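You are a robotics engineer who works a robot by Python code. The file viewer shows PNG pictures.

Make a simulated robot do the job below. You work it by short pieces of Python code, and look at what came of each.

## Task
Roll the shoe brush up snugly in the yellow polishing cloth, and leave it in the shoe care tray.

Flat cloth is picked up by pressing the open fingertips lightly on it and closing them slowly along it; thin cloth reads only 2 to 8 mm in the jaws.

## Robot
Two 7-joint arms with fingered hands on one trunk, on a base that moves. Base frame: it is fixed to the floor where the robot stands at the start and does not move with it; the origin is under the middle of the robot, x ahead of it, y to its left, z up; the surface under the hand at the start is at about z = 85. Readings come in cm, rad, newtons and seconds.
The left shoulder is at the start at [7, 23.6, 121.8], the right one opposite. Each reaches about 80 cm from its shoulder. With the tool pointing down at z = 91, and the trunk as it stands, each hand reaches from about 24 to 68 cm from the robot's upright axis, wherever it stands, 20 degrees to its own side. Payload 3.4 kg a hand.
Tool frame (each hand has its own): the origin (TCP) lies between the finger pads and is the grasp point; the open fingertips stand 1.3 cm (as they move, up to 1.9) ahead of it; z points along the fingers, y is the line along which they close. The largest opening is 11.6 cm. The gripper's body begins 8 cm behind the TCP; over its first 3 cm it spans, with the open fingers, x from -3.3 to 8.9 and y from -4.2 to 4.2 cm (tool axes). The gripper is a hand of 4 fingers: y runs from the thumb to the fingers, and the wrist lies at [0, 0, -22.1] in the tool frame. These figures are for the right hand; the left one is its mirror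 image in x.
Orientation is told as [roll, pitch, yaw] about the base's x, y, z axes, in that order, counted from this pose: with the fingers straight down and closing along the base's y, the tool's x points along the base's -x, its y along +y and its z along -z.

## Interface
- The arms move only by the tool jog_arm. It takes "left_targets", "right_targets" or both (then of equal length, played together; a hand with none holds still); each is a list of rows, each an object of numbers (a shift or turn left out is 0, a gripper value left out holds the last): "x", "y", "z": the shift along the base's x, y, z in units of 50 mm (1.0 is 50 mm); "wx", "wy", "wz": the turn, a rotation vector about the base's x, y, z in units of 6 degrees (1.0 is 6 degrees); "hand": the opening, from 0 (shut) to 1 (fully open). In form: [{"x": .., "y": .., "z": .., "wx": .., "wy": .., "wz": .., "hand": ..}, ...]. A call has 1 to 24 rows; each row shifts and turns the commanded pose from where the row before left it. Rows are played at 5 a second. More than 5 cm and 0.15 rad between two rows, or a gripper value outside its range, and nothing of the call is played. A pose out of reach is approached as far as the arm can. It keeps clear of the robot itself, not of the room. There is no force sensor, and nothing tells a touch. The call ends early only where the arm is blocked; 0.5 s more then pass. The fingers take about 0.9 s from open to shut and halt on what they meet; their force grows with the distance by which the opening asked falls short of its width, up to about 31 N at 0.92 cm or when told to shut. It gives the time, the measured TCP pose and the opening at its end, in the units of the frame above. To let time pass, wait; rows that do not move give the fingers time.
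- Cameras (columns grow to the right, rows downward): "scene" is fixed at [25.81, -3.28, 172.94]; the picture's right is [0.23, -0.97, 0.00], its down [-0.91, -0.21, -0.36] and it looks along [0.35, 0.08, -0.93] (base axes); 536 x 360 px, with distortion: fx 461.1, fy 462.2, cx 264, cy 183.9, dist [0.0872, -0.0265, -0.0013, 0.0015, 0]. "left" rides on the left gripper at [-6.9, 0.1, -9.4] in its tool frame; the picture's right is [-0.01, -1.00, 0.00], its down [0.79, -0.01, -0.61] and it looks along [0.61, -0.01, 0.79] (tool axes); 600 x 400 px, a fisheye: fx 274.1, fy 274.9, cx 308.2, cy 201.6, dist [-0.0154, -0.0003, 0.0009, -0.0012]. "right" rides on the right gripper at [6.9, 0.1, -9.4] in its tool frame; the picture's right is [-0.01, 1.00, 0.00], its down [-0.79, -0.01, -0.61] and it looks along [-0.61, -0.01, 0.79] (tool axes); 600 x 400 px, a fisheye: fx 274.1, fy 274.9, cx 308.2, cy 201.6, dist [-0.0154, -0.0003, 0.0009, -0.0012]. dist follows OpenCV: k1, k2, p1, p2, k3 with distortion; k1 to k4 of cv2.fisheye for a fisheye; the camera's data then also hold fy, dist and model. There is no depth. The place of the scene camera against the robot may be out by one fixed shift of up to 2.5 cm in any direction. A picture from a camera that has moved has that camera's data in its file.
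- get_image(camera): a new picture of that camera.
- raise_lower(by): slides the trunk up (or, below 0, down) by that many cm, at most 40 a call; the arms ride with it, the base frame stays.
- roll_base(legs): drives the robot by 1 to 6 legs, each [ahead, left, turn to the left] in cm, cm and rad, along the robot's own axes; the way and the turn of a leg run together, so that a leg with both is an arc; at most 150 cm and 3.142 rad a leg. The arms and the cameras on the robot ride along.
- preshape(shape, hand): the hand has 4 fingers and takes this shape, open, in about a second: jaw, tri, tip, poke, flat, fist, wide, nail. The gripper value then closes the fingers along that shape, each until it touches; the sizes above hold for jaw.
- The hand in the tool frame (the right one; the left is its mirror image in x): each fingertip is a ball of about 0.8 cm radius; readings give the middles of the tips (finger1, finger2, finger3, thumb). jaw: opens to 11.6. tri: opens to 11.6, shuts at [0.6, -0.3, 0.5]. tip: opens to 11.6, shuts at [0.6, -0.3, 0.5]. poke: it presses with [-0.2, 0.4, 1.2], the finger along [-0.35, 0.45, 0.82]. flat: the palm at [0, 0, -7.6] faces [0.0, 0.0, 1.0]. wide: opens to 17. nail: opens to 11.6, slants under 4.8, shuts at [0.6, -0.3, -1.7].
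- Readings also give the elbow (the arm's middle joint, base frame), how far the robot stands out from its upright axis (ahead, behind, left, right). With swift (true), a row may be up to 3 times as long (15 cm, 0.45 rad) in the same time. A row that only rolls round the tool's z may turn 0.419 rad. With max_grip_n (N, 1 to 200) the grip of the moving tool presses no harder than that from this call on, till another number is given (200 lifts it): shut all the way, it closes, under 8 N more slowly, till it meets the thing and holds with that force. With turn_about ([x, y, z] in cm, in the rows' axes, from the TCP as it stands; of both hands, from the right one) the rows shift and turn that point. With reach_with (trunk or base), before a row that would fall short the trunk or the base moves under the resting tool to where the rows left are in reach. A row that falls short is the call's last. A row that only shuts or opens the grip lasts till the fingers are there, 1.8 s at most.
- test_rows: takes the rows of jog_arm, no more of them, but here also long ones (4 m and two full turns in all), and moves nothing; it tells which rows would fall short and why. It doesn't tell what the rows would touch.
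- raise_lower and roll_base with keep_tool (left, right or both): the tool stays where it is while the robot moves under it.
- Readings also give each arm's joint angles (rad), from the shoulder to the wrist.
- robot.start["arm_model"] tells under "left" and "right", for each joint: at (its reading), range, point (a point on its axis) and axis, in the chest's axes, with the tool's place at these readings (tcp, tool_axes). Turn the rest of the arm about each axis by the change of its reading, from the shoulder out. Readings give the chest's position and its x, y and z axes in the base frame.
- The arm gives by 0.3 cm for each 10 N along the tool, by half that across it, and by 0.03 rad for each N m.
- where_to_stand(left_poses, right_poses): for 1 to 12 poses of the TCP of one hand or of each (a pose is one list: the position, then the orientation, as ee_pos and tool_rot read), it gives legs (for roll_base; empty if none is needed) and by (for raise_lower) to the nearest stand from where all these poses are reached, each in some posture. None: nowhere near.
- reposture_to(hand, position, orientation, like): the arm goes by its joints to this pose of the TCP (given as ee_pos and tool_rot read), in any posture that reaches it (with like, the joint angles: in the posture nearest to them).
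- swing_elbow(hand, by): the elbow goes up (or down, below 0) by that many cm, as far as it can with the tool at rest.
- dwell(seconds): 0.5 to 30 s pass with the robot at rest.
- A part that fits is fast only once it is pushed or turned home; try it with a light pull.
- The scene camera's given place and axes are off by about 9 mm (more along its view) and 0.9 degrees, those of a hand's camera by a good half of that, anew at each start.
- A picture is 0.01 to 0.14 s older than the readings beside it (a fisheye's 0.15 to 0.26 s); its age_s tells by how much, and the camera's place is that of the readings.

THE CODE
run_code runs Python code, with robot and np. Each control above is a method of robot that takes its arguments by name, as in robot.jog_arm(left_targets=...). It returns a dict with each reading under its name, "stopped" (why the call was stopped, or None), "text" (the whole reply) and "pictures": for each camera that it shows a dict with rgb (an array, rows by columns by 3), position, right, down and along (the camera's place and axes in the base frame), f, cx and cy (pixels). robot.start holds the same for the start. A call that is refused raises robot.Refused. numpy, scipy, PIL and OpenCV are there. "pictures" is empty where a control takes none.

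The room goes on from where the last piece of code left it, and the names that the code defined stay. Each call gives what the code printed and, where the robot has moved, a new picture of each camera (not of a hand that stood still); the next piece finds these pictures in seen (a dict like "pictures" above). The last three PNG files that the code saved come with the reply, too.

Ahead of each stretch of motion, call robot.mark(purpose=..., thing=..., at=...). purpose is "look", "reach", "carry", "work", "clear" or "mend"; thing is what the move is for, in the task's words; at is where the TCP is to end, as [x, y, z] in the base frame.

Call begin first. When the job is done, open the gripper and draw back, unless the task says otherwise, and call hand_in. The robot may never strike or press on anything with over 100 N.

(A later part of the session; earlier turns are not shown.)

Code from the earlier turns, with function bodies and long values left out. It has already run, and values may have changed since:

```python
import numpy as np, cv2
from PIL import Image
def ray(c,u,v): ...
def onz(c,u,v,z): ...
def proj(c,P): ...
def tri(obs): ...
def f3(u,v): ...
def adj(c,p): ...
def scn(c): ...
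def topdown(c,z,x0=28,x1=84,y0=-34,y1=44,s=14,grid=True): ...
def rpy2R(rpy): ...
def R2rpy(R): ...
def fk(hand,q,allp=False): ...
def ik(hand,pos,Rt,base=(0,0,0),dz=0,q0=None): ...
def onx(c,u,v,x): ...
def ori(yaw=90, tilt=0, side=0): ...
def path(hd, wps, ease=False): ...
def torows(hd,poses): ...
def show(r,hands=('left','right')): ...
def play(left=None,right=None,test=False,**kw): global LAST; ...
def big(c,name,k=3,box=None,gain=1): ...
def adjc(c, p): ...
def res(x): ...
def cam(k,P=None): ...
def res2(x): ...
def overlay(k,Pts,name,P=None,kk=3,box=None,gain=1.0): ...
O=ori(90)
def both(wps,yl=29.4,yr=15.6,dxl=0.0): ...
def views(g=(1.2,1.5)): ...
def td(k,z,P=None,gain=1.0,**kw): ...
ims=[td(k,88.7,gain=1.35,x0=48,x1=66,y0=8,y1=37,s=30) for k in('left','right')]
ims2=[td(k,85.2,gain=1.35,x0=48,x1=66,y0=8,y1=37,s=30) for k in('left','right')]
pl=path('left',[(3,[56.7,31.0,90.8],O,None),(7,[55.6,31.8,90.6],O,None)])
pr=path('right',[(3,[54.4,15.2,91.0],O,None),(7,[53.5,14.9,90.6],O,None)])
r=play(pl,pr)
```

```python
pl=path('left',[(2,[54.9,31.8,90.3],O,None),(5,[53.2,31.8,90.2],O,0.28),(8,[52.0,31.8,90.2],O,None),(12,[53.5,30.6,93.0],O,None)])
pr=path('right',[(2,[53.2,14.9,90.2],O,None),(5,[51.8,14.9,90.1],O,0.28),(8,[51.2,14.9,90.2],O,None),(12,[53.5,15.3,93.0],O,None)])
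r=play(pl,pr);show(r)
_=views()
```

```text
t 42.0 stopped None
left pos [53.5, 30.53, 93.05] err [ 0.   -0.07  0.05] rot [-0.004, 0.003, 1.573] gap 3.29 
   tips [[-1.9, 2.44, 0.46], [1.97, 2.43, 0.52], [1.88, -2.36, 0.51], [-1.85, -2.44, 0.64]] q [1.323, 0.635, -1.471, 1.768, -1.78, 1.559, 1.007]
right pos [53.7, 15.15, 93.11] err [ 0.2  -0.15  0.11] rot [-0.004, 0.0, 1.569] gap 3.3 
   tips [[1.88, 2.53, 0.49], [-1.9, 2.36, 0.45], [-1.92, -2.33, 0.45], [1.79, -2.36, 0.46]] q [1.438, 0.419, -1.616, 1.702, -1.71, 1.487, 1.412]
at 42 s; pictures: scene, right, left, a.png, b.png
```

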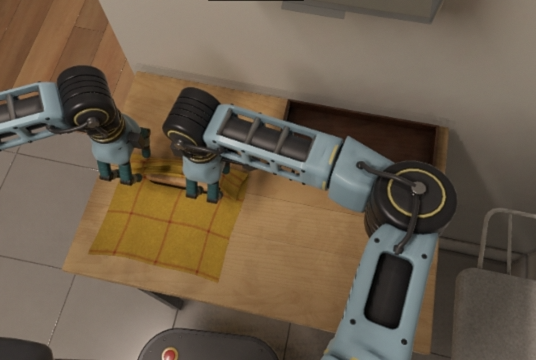

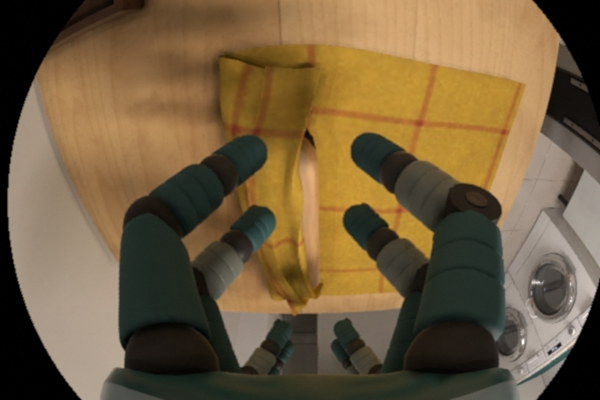

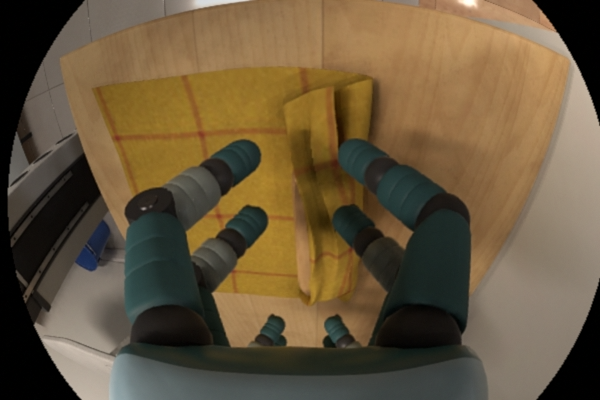

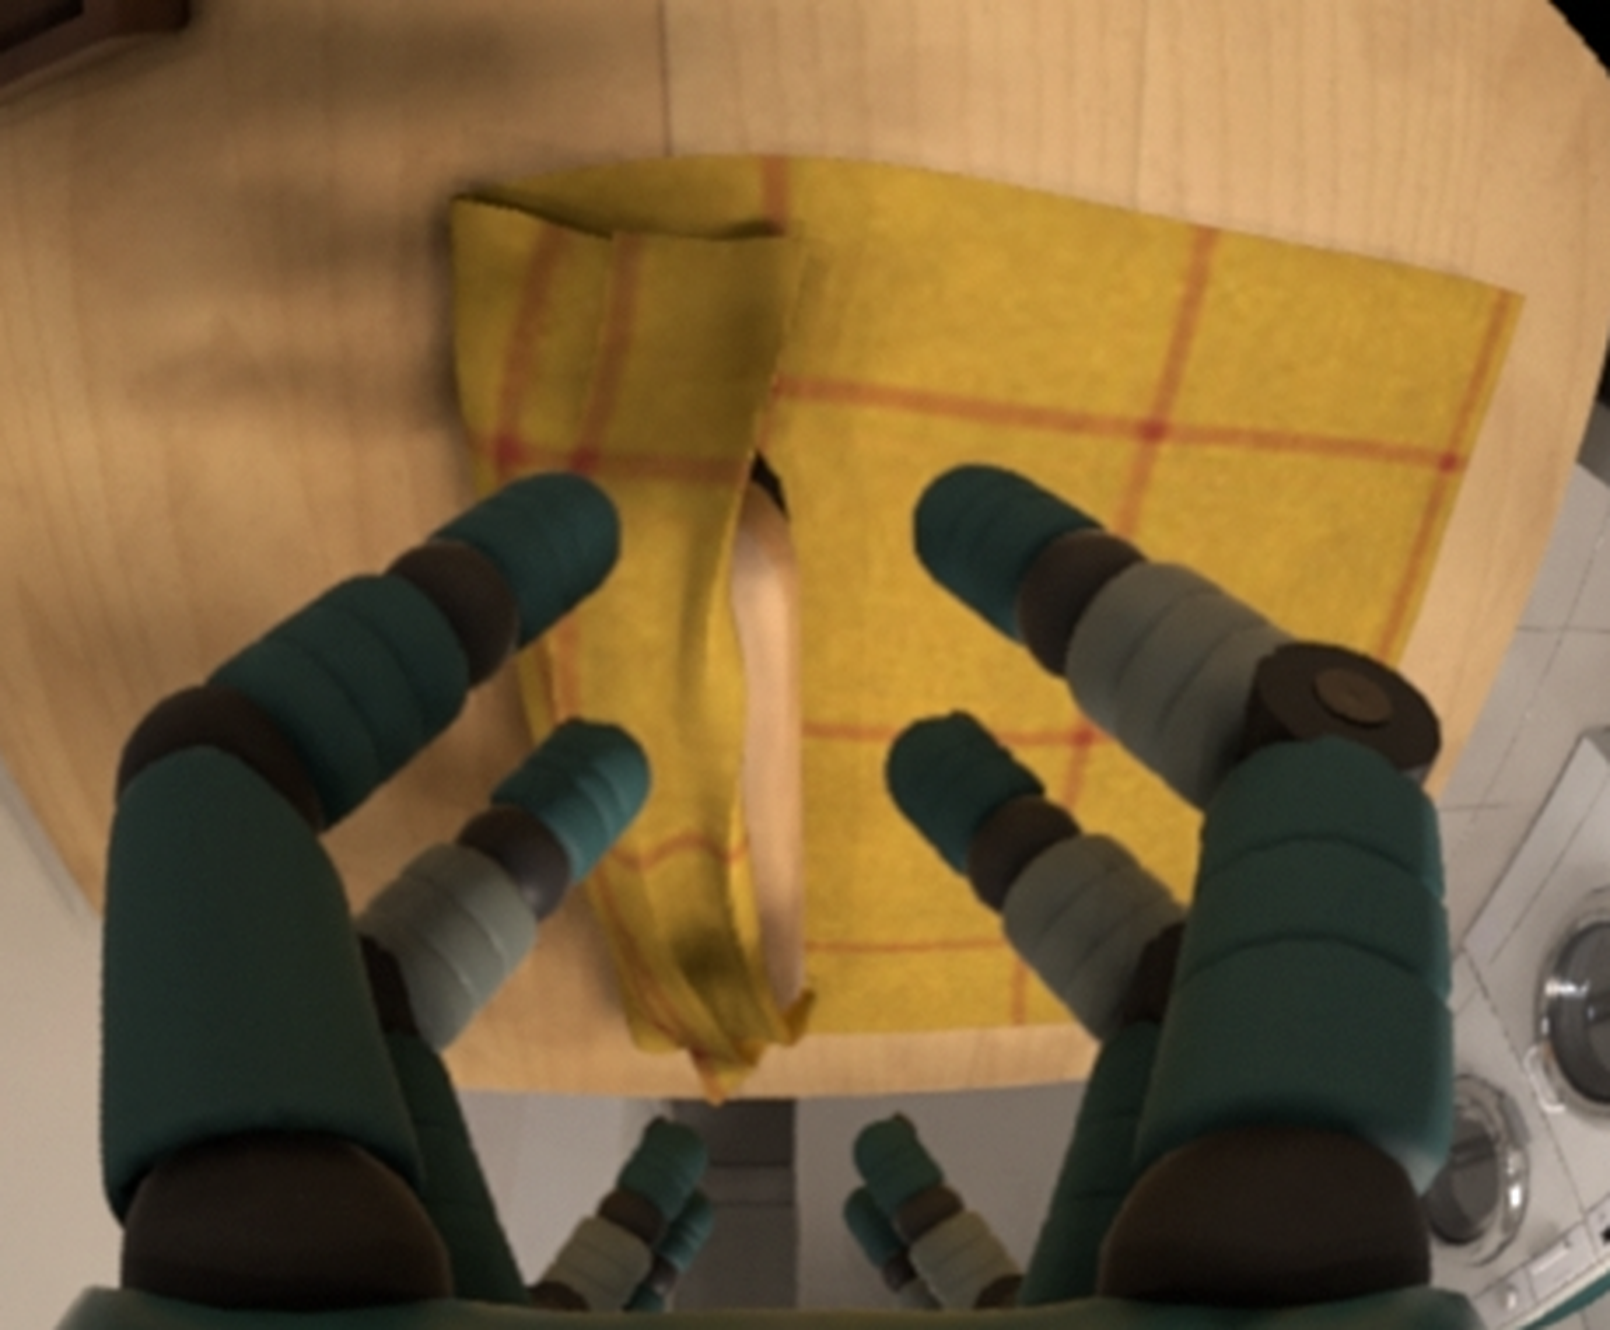

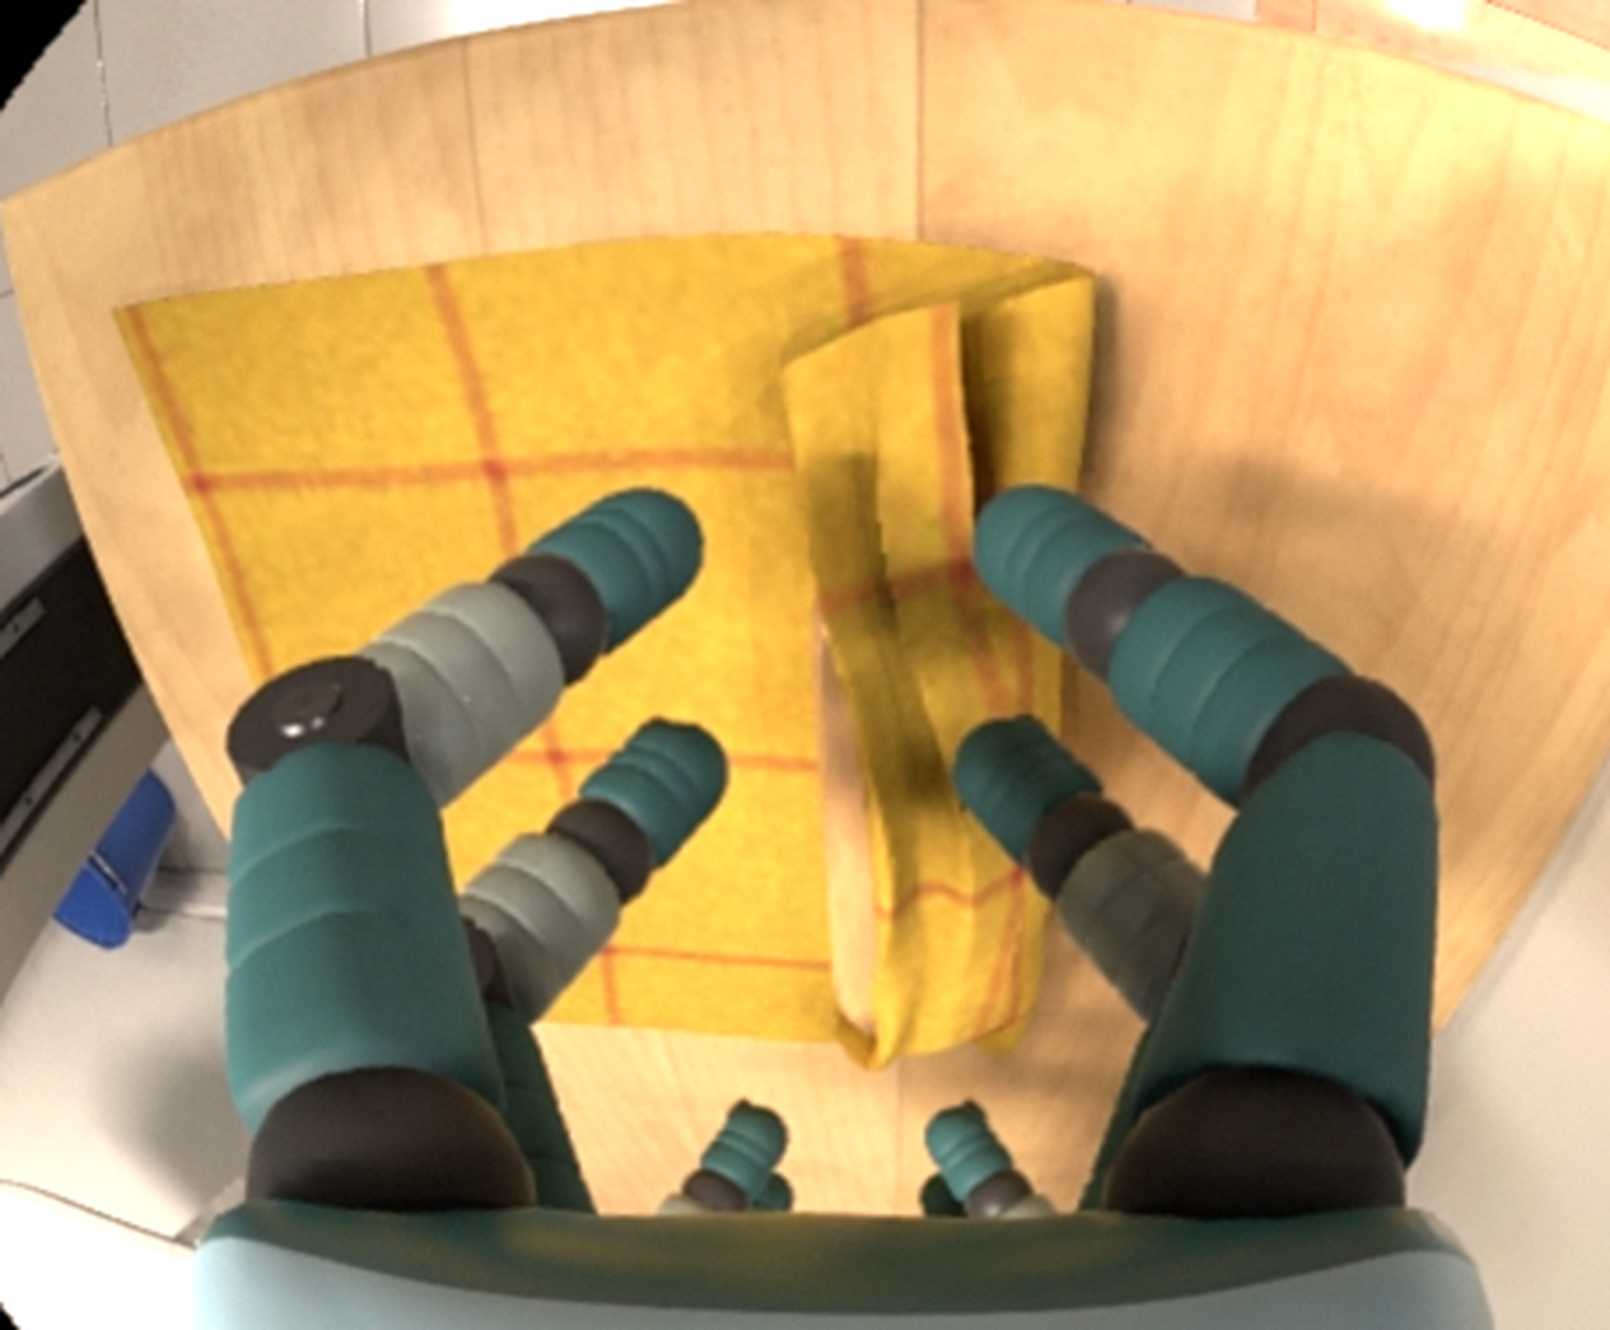

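```python
P7=dict(seen)
ims=[td(k,89.1,gain=1.3,x0=48,x1=64,y0=8,y1=37,s=30) for k in('left','right')]
ims2=[td(k,85.2,gain=1.3,x0=48,x1=64,y0=8,y1=37,s=30) for k in('left','right')]
Image.fromarray(np.vstack([np.hstack(ims),np.hstack(ims2)])).save('c.png')
def A(u,v): return ((u+.5)/3.5-.5+90,(v+.5)/3.5-.5)
def B(u,v): return ((u+.5)/3.5-.5+60,(v+.5)/3.5-.5)
cr,cl=cam('right'),cam('left')
for n,a,b in [('c4',(600,855),(1018,877)),('valley',(640,866),(970,903)),('bump',(688,838),(925,888)),('apex',(738,855),(882,913)),('corner l',(716,1100),(953,303)),('apex l',(800,1010),(785,367))]:
    print(n,tri([(cr,*A(*a)),(cl,*B(*b))]))
pl=path('left',[(4,[54.6,28.6,91.0],O,None),(6,[54.6,28.6,90.3],O,None),(14,[49.5,28.6,90.2],O,None)])
pr=path('right',[(4,[54.6,16,91.0],O,None),(6,[54.6,16,90.3],O,None),(14,[49.5,16,90.2],O,None)])
play(pl,pr,test=True)
```

```text
c4 (array([57.25, 22.28, 88.96]), [0.01, 0.01])
valley (array([56.25, 22.02, 89.48]), [0.08, 0.08])
bump (array([55.32, 21.86, 88.88]), [0.09, 0.09])
apex (array([54.33, 21.74, 89.48]), [0.06, 0.06])
corner l (array([55.44, 34.19, 87.99]), [0.13, 0.13])
apex l (array([52.74, 32.45, 85.86]), [0.27, 0.27])
every row is in reach
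left fingertips at the last pose, as now bent (base frame): [[47.1, 30.5, 89.6], [47.1, 26.7, 89.6], [51.9, 26.7, 89.6], [52.0, 30.4, 89.6]]
right fingertips at the last pose, as now bent (base frame): [[47.1, 14.1, 89.6], [47.2, 17.9, 89.6], [52.0, 17.9, 89.7], [52.0, 14.2, 89.7]]
at 42 s; pictures: scene, c.png
```

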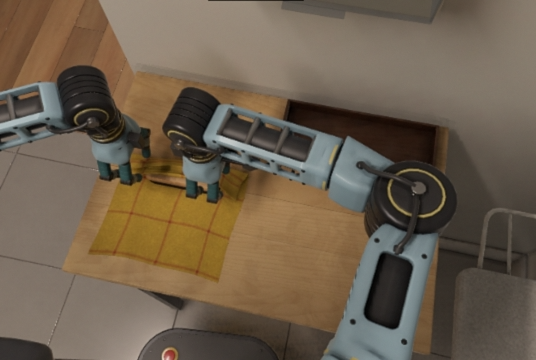

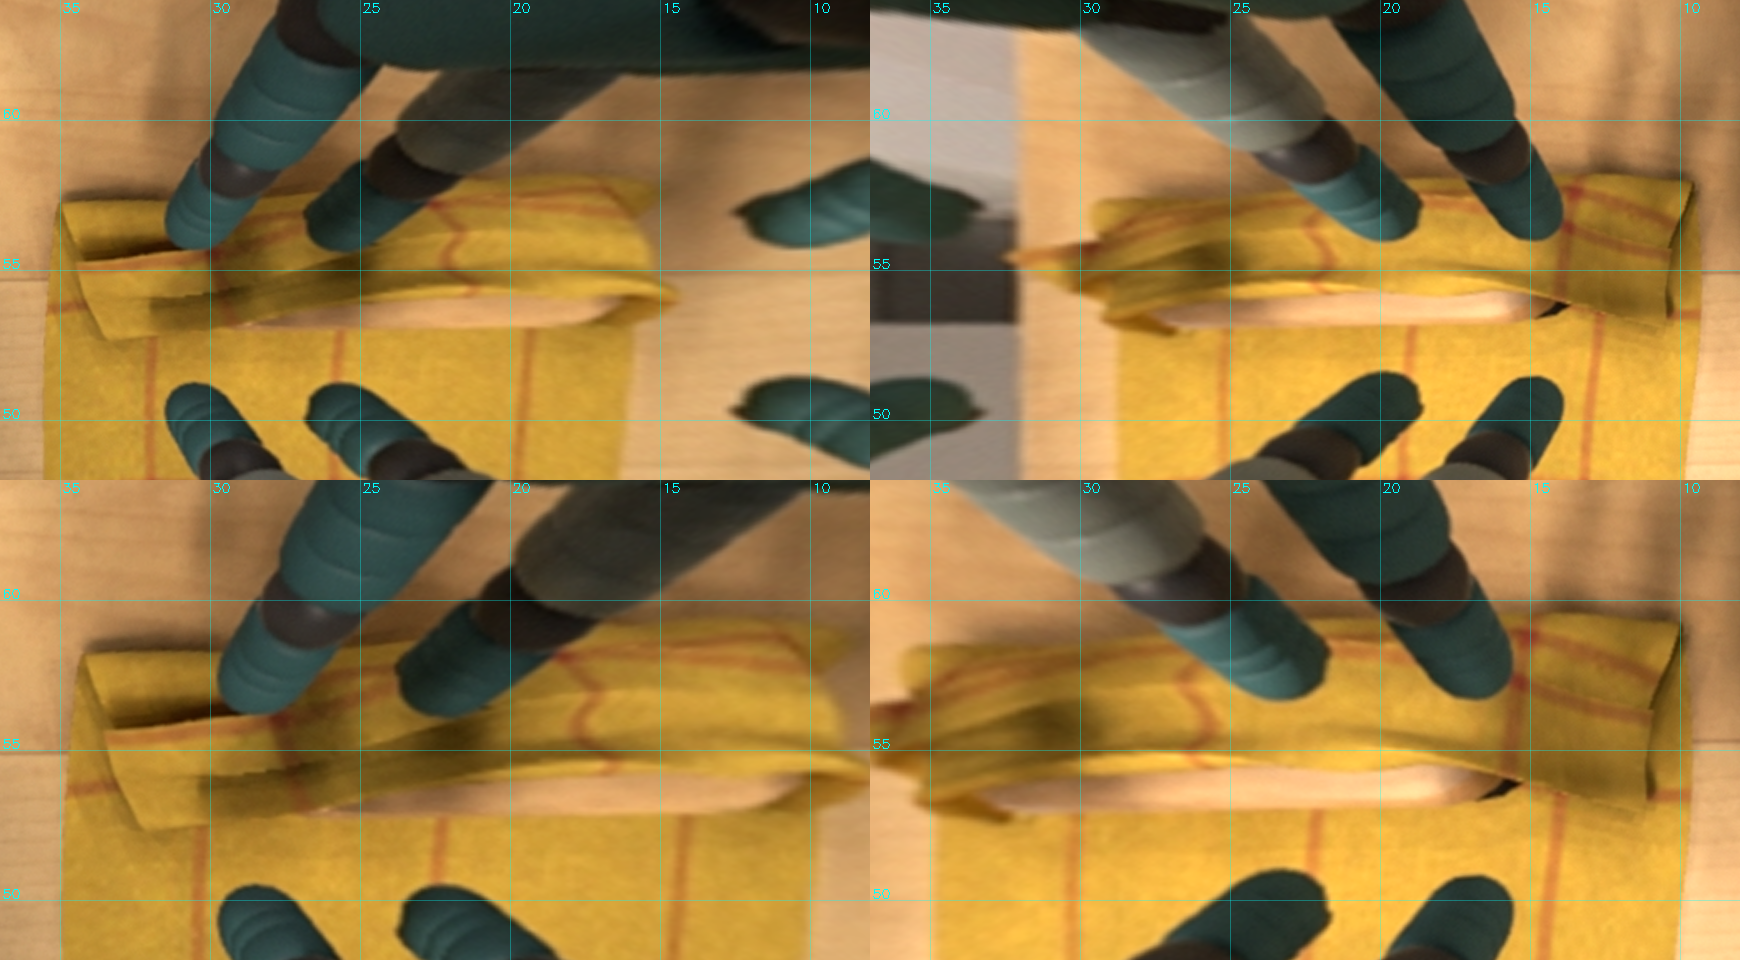

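```python
pl=path('left',[(3,[53.6,28.7,91.0],O,None),(5,[53.55,28.7,90.15],O,None)])
pr=path('right',[(3,[54.1,16.1,91.0],O,None),(5,[54.1,16.1,90.15],O,None)])
r=play(pl,pr);show(r)
_=views()
```

```text
t 43.3 stopped None
left pos [53.57, 28.68, 90.21] err [ 0.02 -0.02  0.06] rot [-0.004, 0.003, 1.573] gap 3.29 
   tips [[-1.9, 2.44, 0.46], [1.97, 2.43, 0.52], [1.88, -2.36, 0.51], [-1.85, -2.44, 0.64]] q [1.278, 0.576, -1.506, 1.724, -1.833, 1.51, 1.03]
right pos [54.31, 15.96, 90.1] err [ 0.21 -0.14 -0.05] rot [-0.004, 0.0, 1.569] gap 3.3 
   tips [[1.88, 2.53, 0.49], [-1.9, 2.36, 0.45], [-1.92, -2.33, 0.45], [1.79, -2.36, 0.46]] q [1.393, 0.374, -1.648, 1.623, -1.751, 1.438, 1.389]
at 43 s; pictures: scene, right, left, a.png, b.png
```

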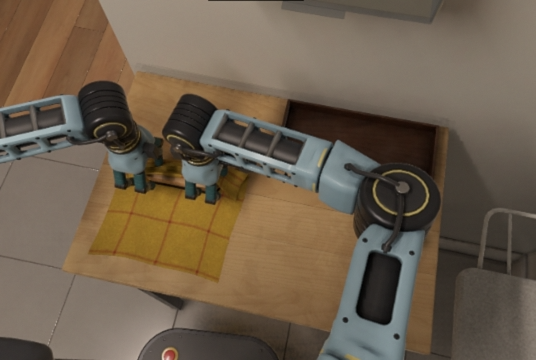

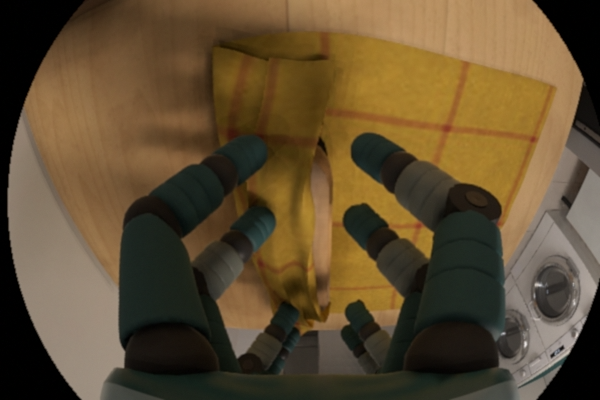

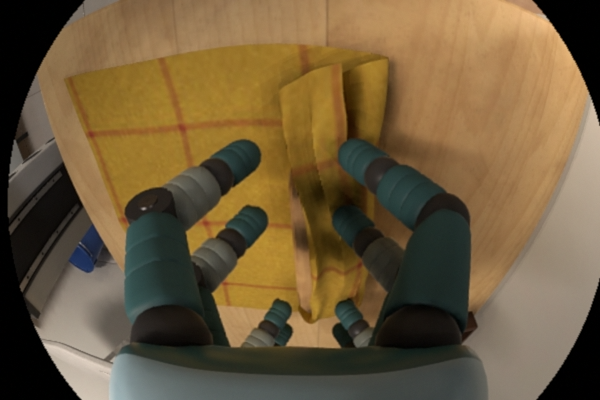

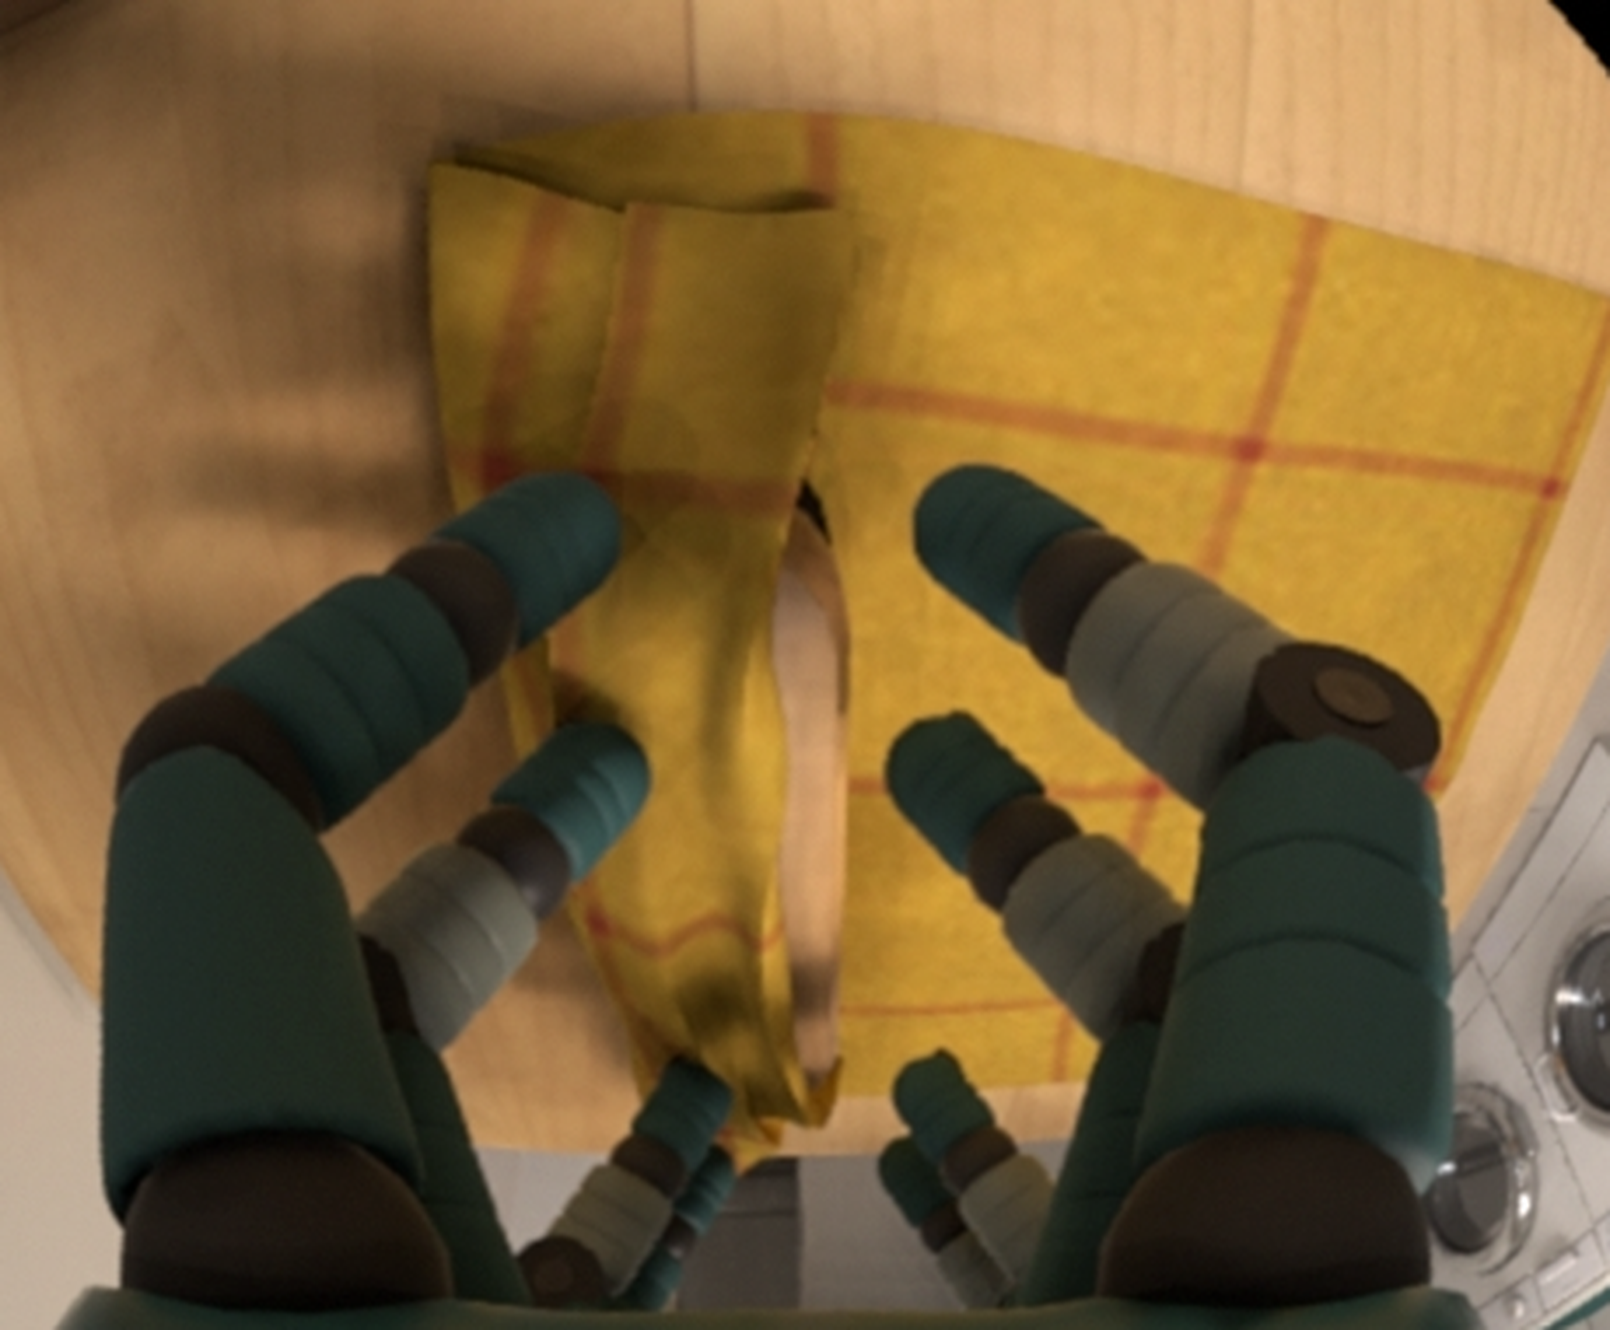

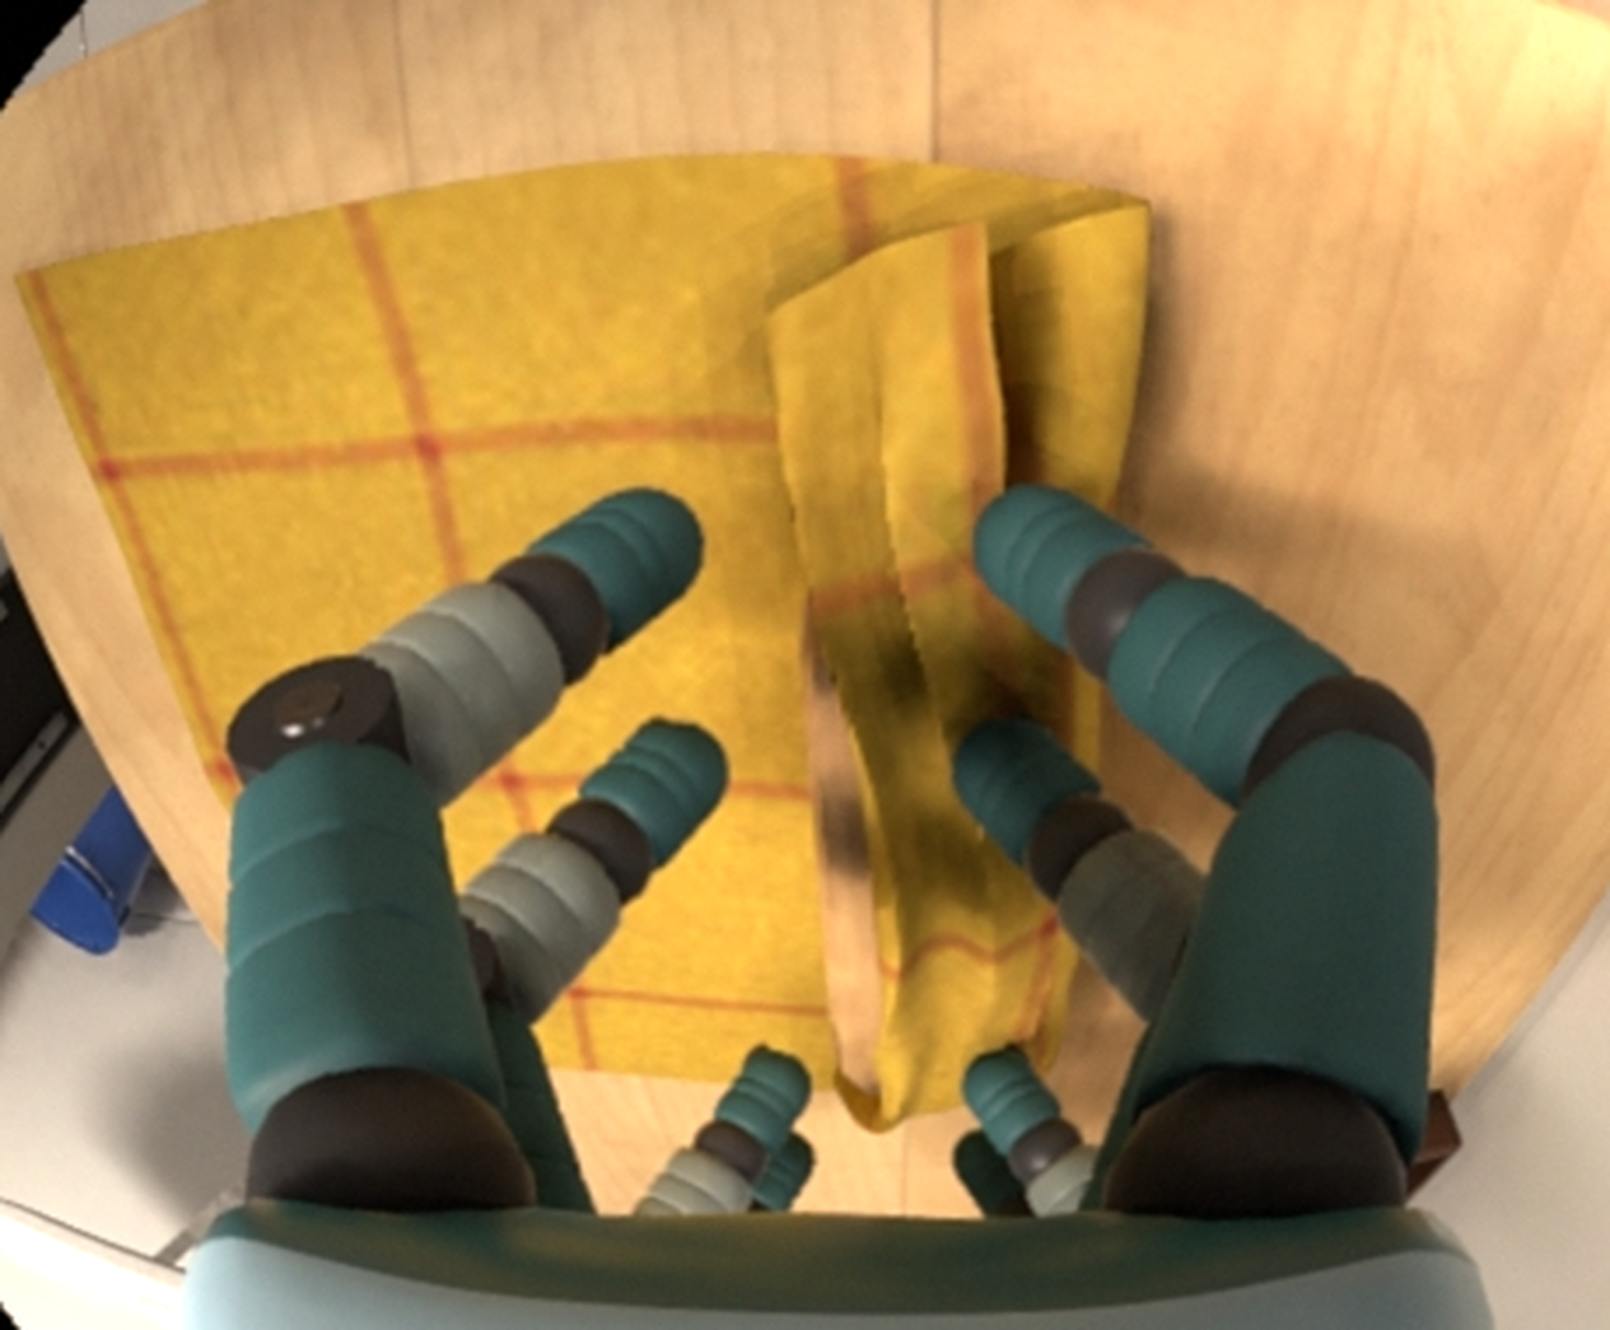

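```python
pl=path('left',[(1,[53.5,28.7,89.98],O,None),(6,[51.6,28.7,89.98],O,None)])
pr=path('right',[(1,[54.05,16.1,89.98],O,None),(6,[51.7,16.1,89.98],O,None)])
r=play(pl,pr);show(r)
_=views()
```

```text
t 45.2 stopped None
left pos [51.7, 28.68, 90.09] err [ 0.1  -0.02  0.11] rot [-0.009, 0.002, 1.574] gap 3.38 
   tips [[-1.9, 2.44, 0.46], [1.97, 2.43, 0.52], [1.94, -2.5, 0.33], [-1.85, -2.44, 0.64]] q [1.265, 0.614, -1.511, 1.813, -1.85, 1.508, 1.082]
right pos [51.81, 16.02, 89.99] err [ 0.11 -0.08  0.01] rot [-0.005, -0.001, 1.567] gap 3.33 
   tips [[1.88, 2.53, 0.49], [-1.9, 2.36, 0.45], [-1.92, -2.33, 0.45], [1.79, -2.36, 0.46]] q [1.388, 0.394, -1.656, 1.721, -1.772, 1.442, 1.468]
at 45 s; pictures: scene, right, left, a.png, b.png
```

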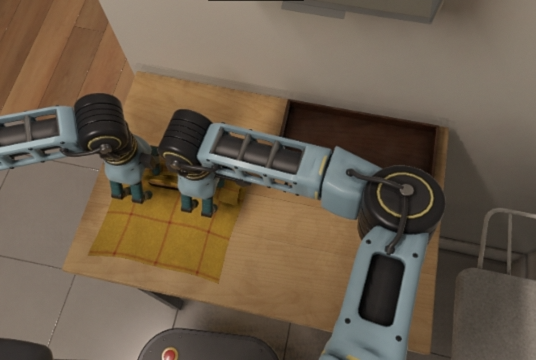

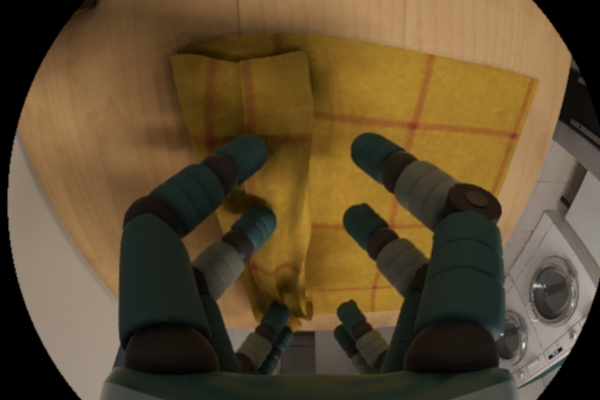

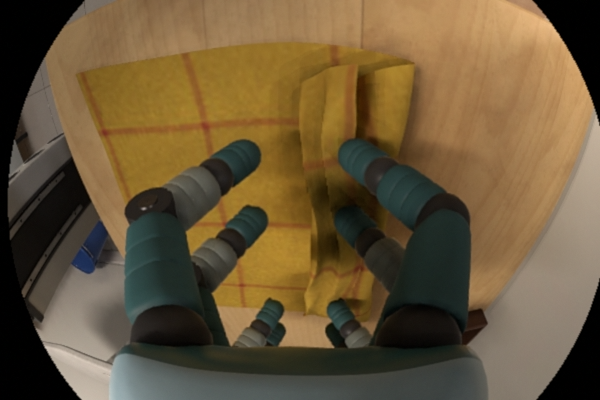

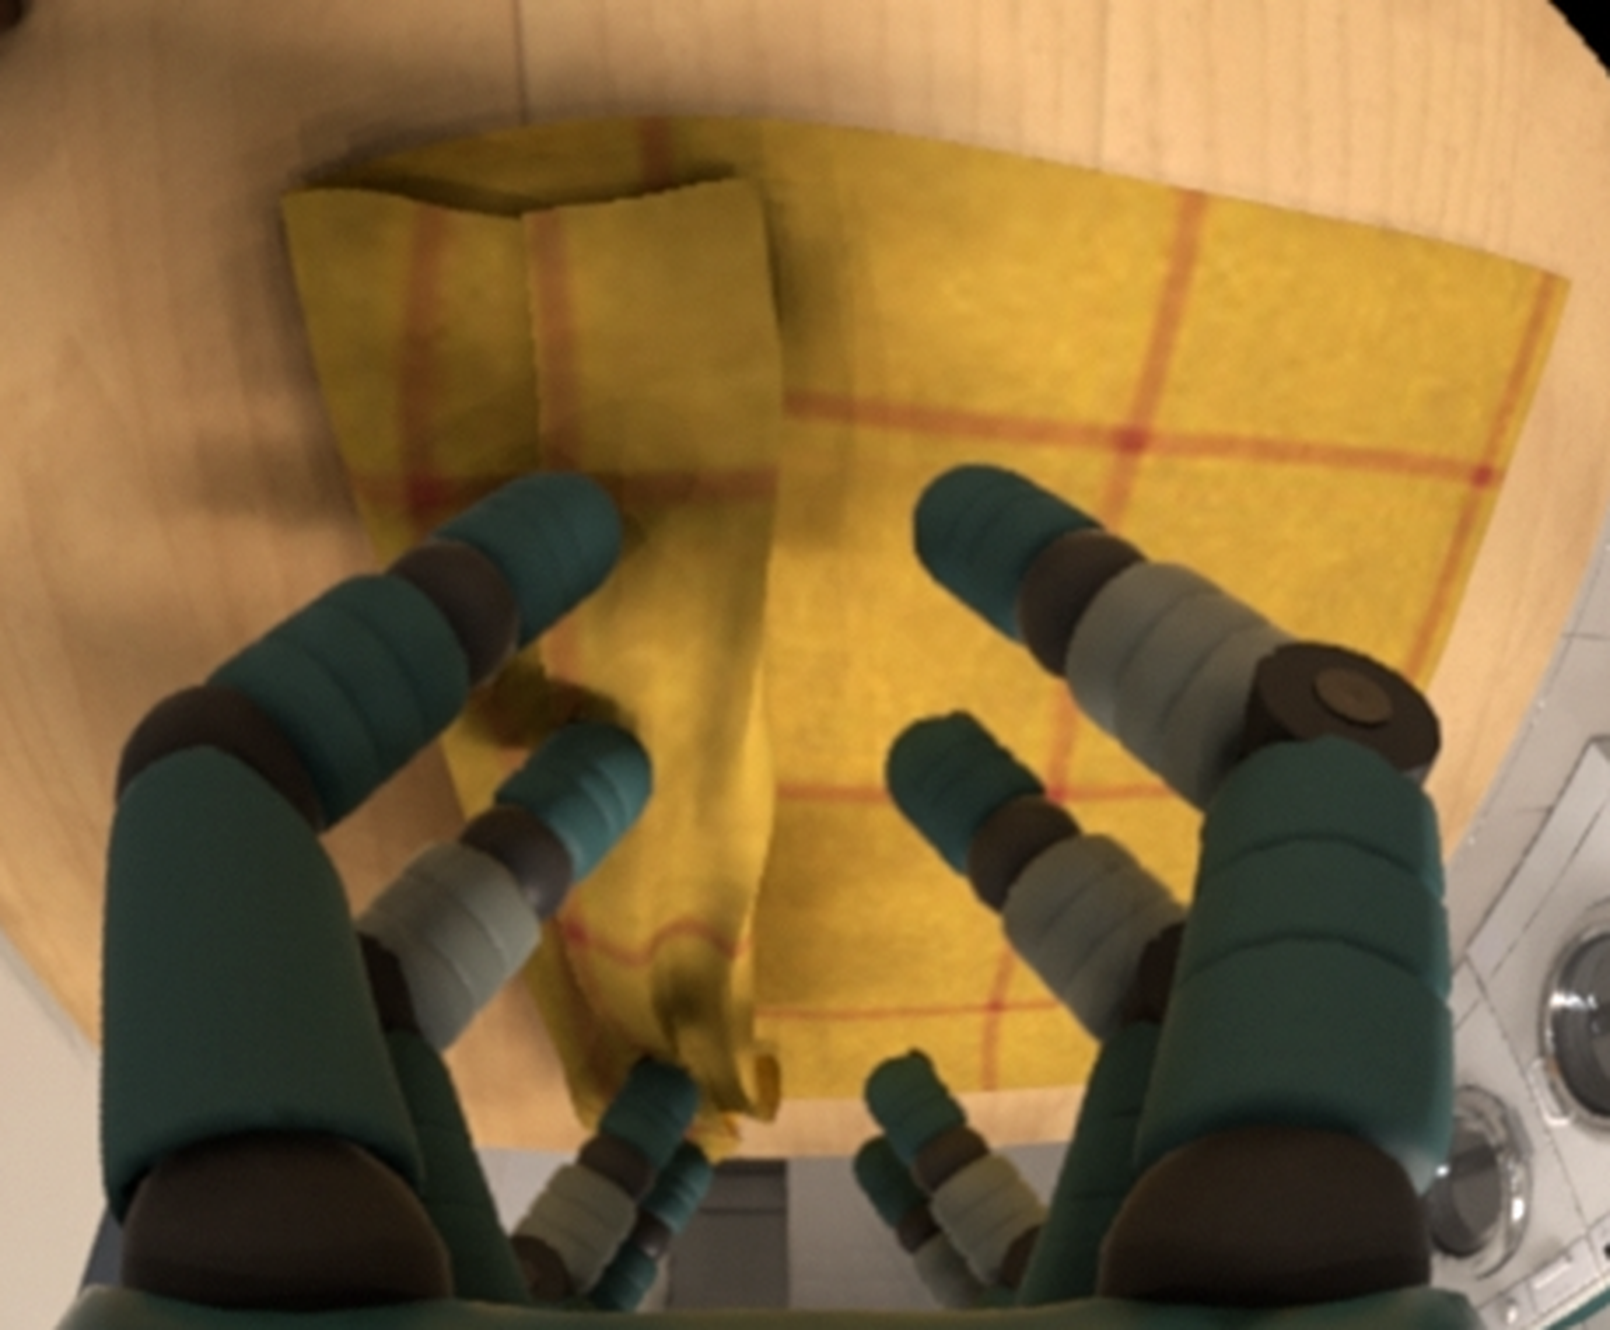

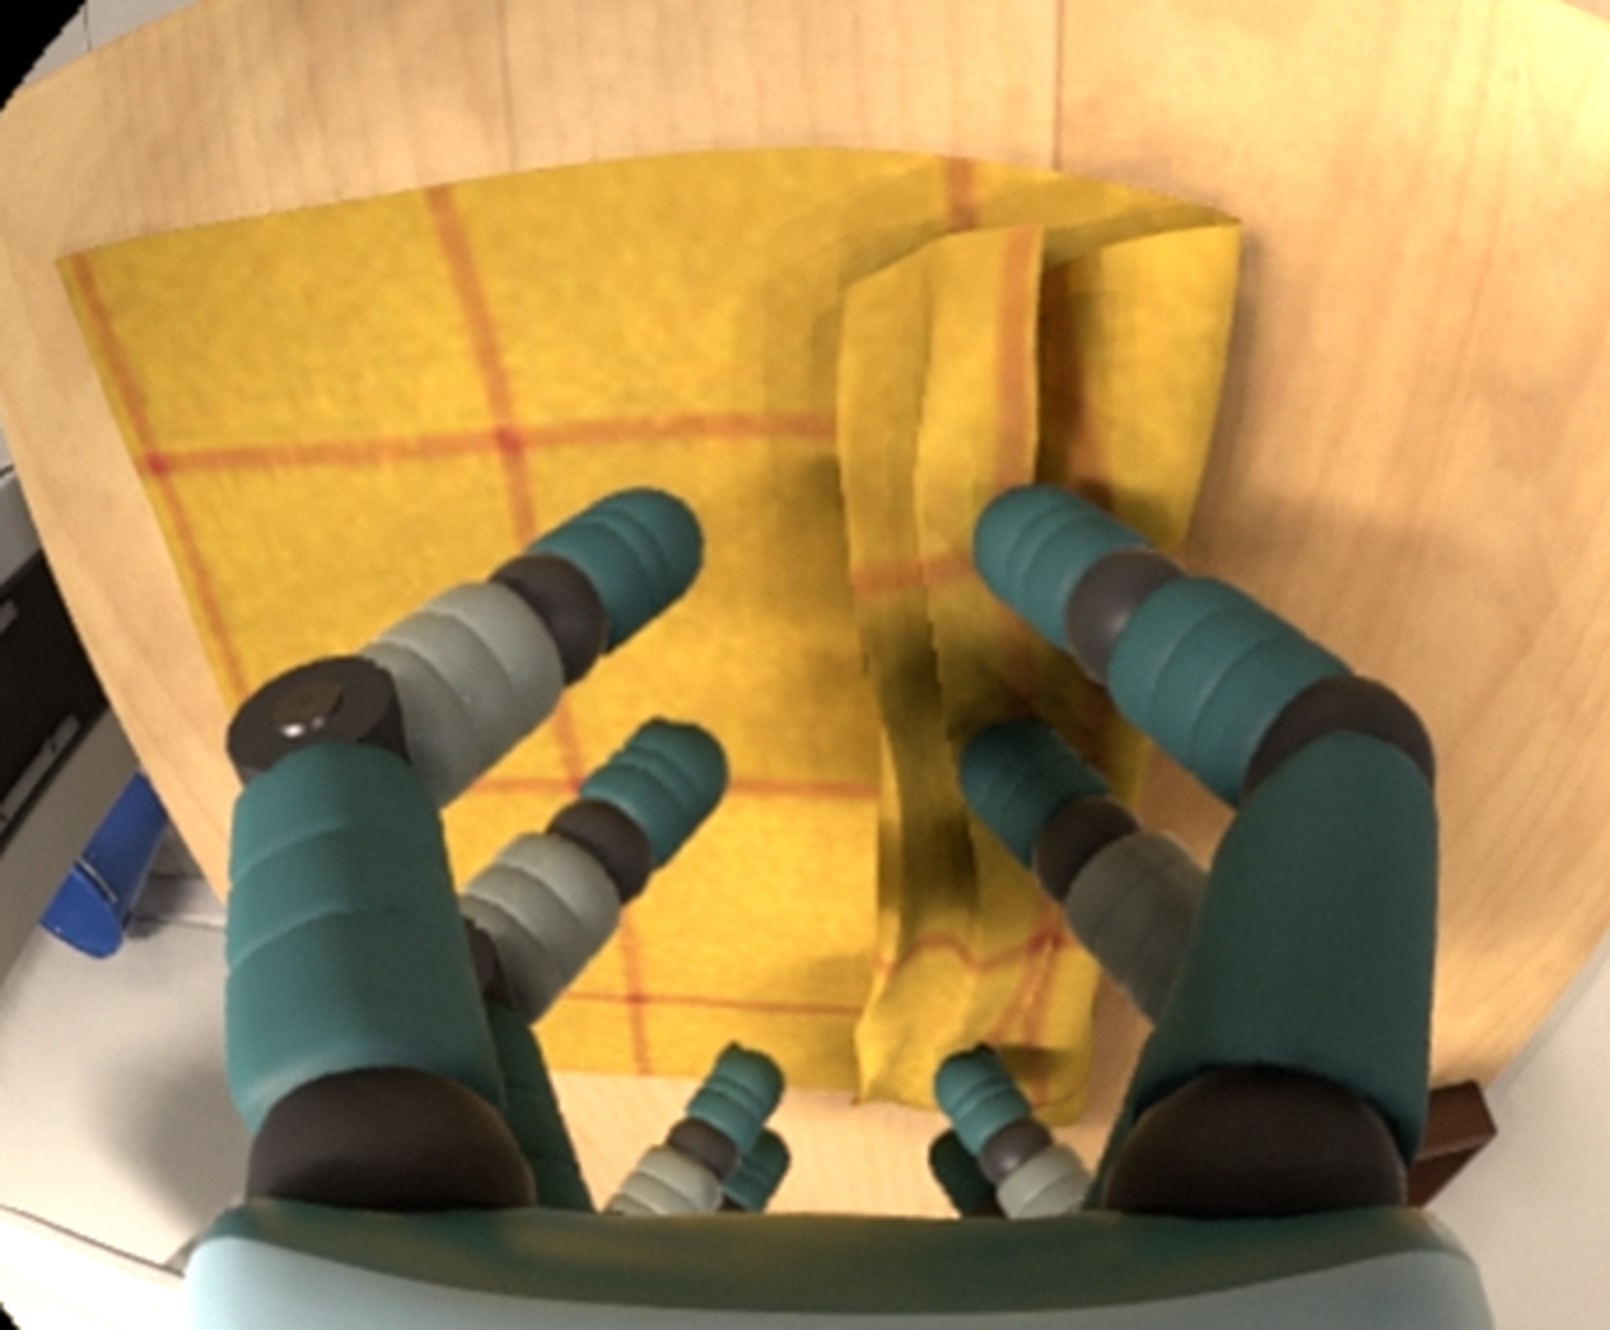

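```python
P8=dict(seen)
ims=[td(k,88.7,gain=1.3,x0=46,x1=62,y0=8,y1=37,s=30) for k in('left','right')]
ims2=[td(k,88.7,P=P7,gain=1.3,x0=46,x1=62,y0=8,y1=37,s=30) for k in('left','right')]
Image.fromarray(np.vstack([np.hstack(ims),np.hstack(ims2)])).save('c.png')
ims=[td('scene',85.2,P=P,gain=1.4,x0=34,x1=64,y0=8,y1=37,s=30) for P in(P7,P8)]
Image.fromarray(np.hstack(ims)).save('a.png')
```

```text
at 45 s; pictures: c.png, a.png
```

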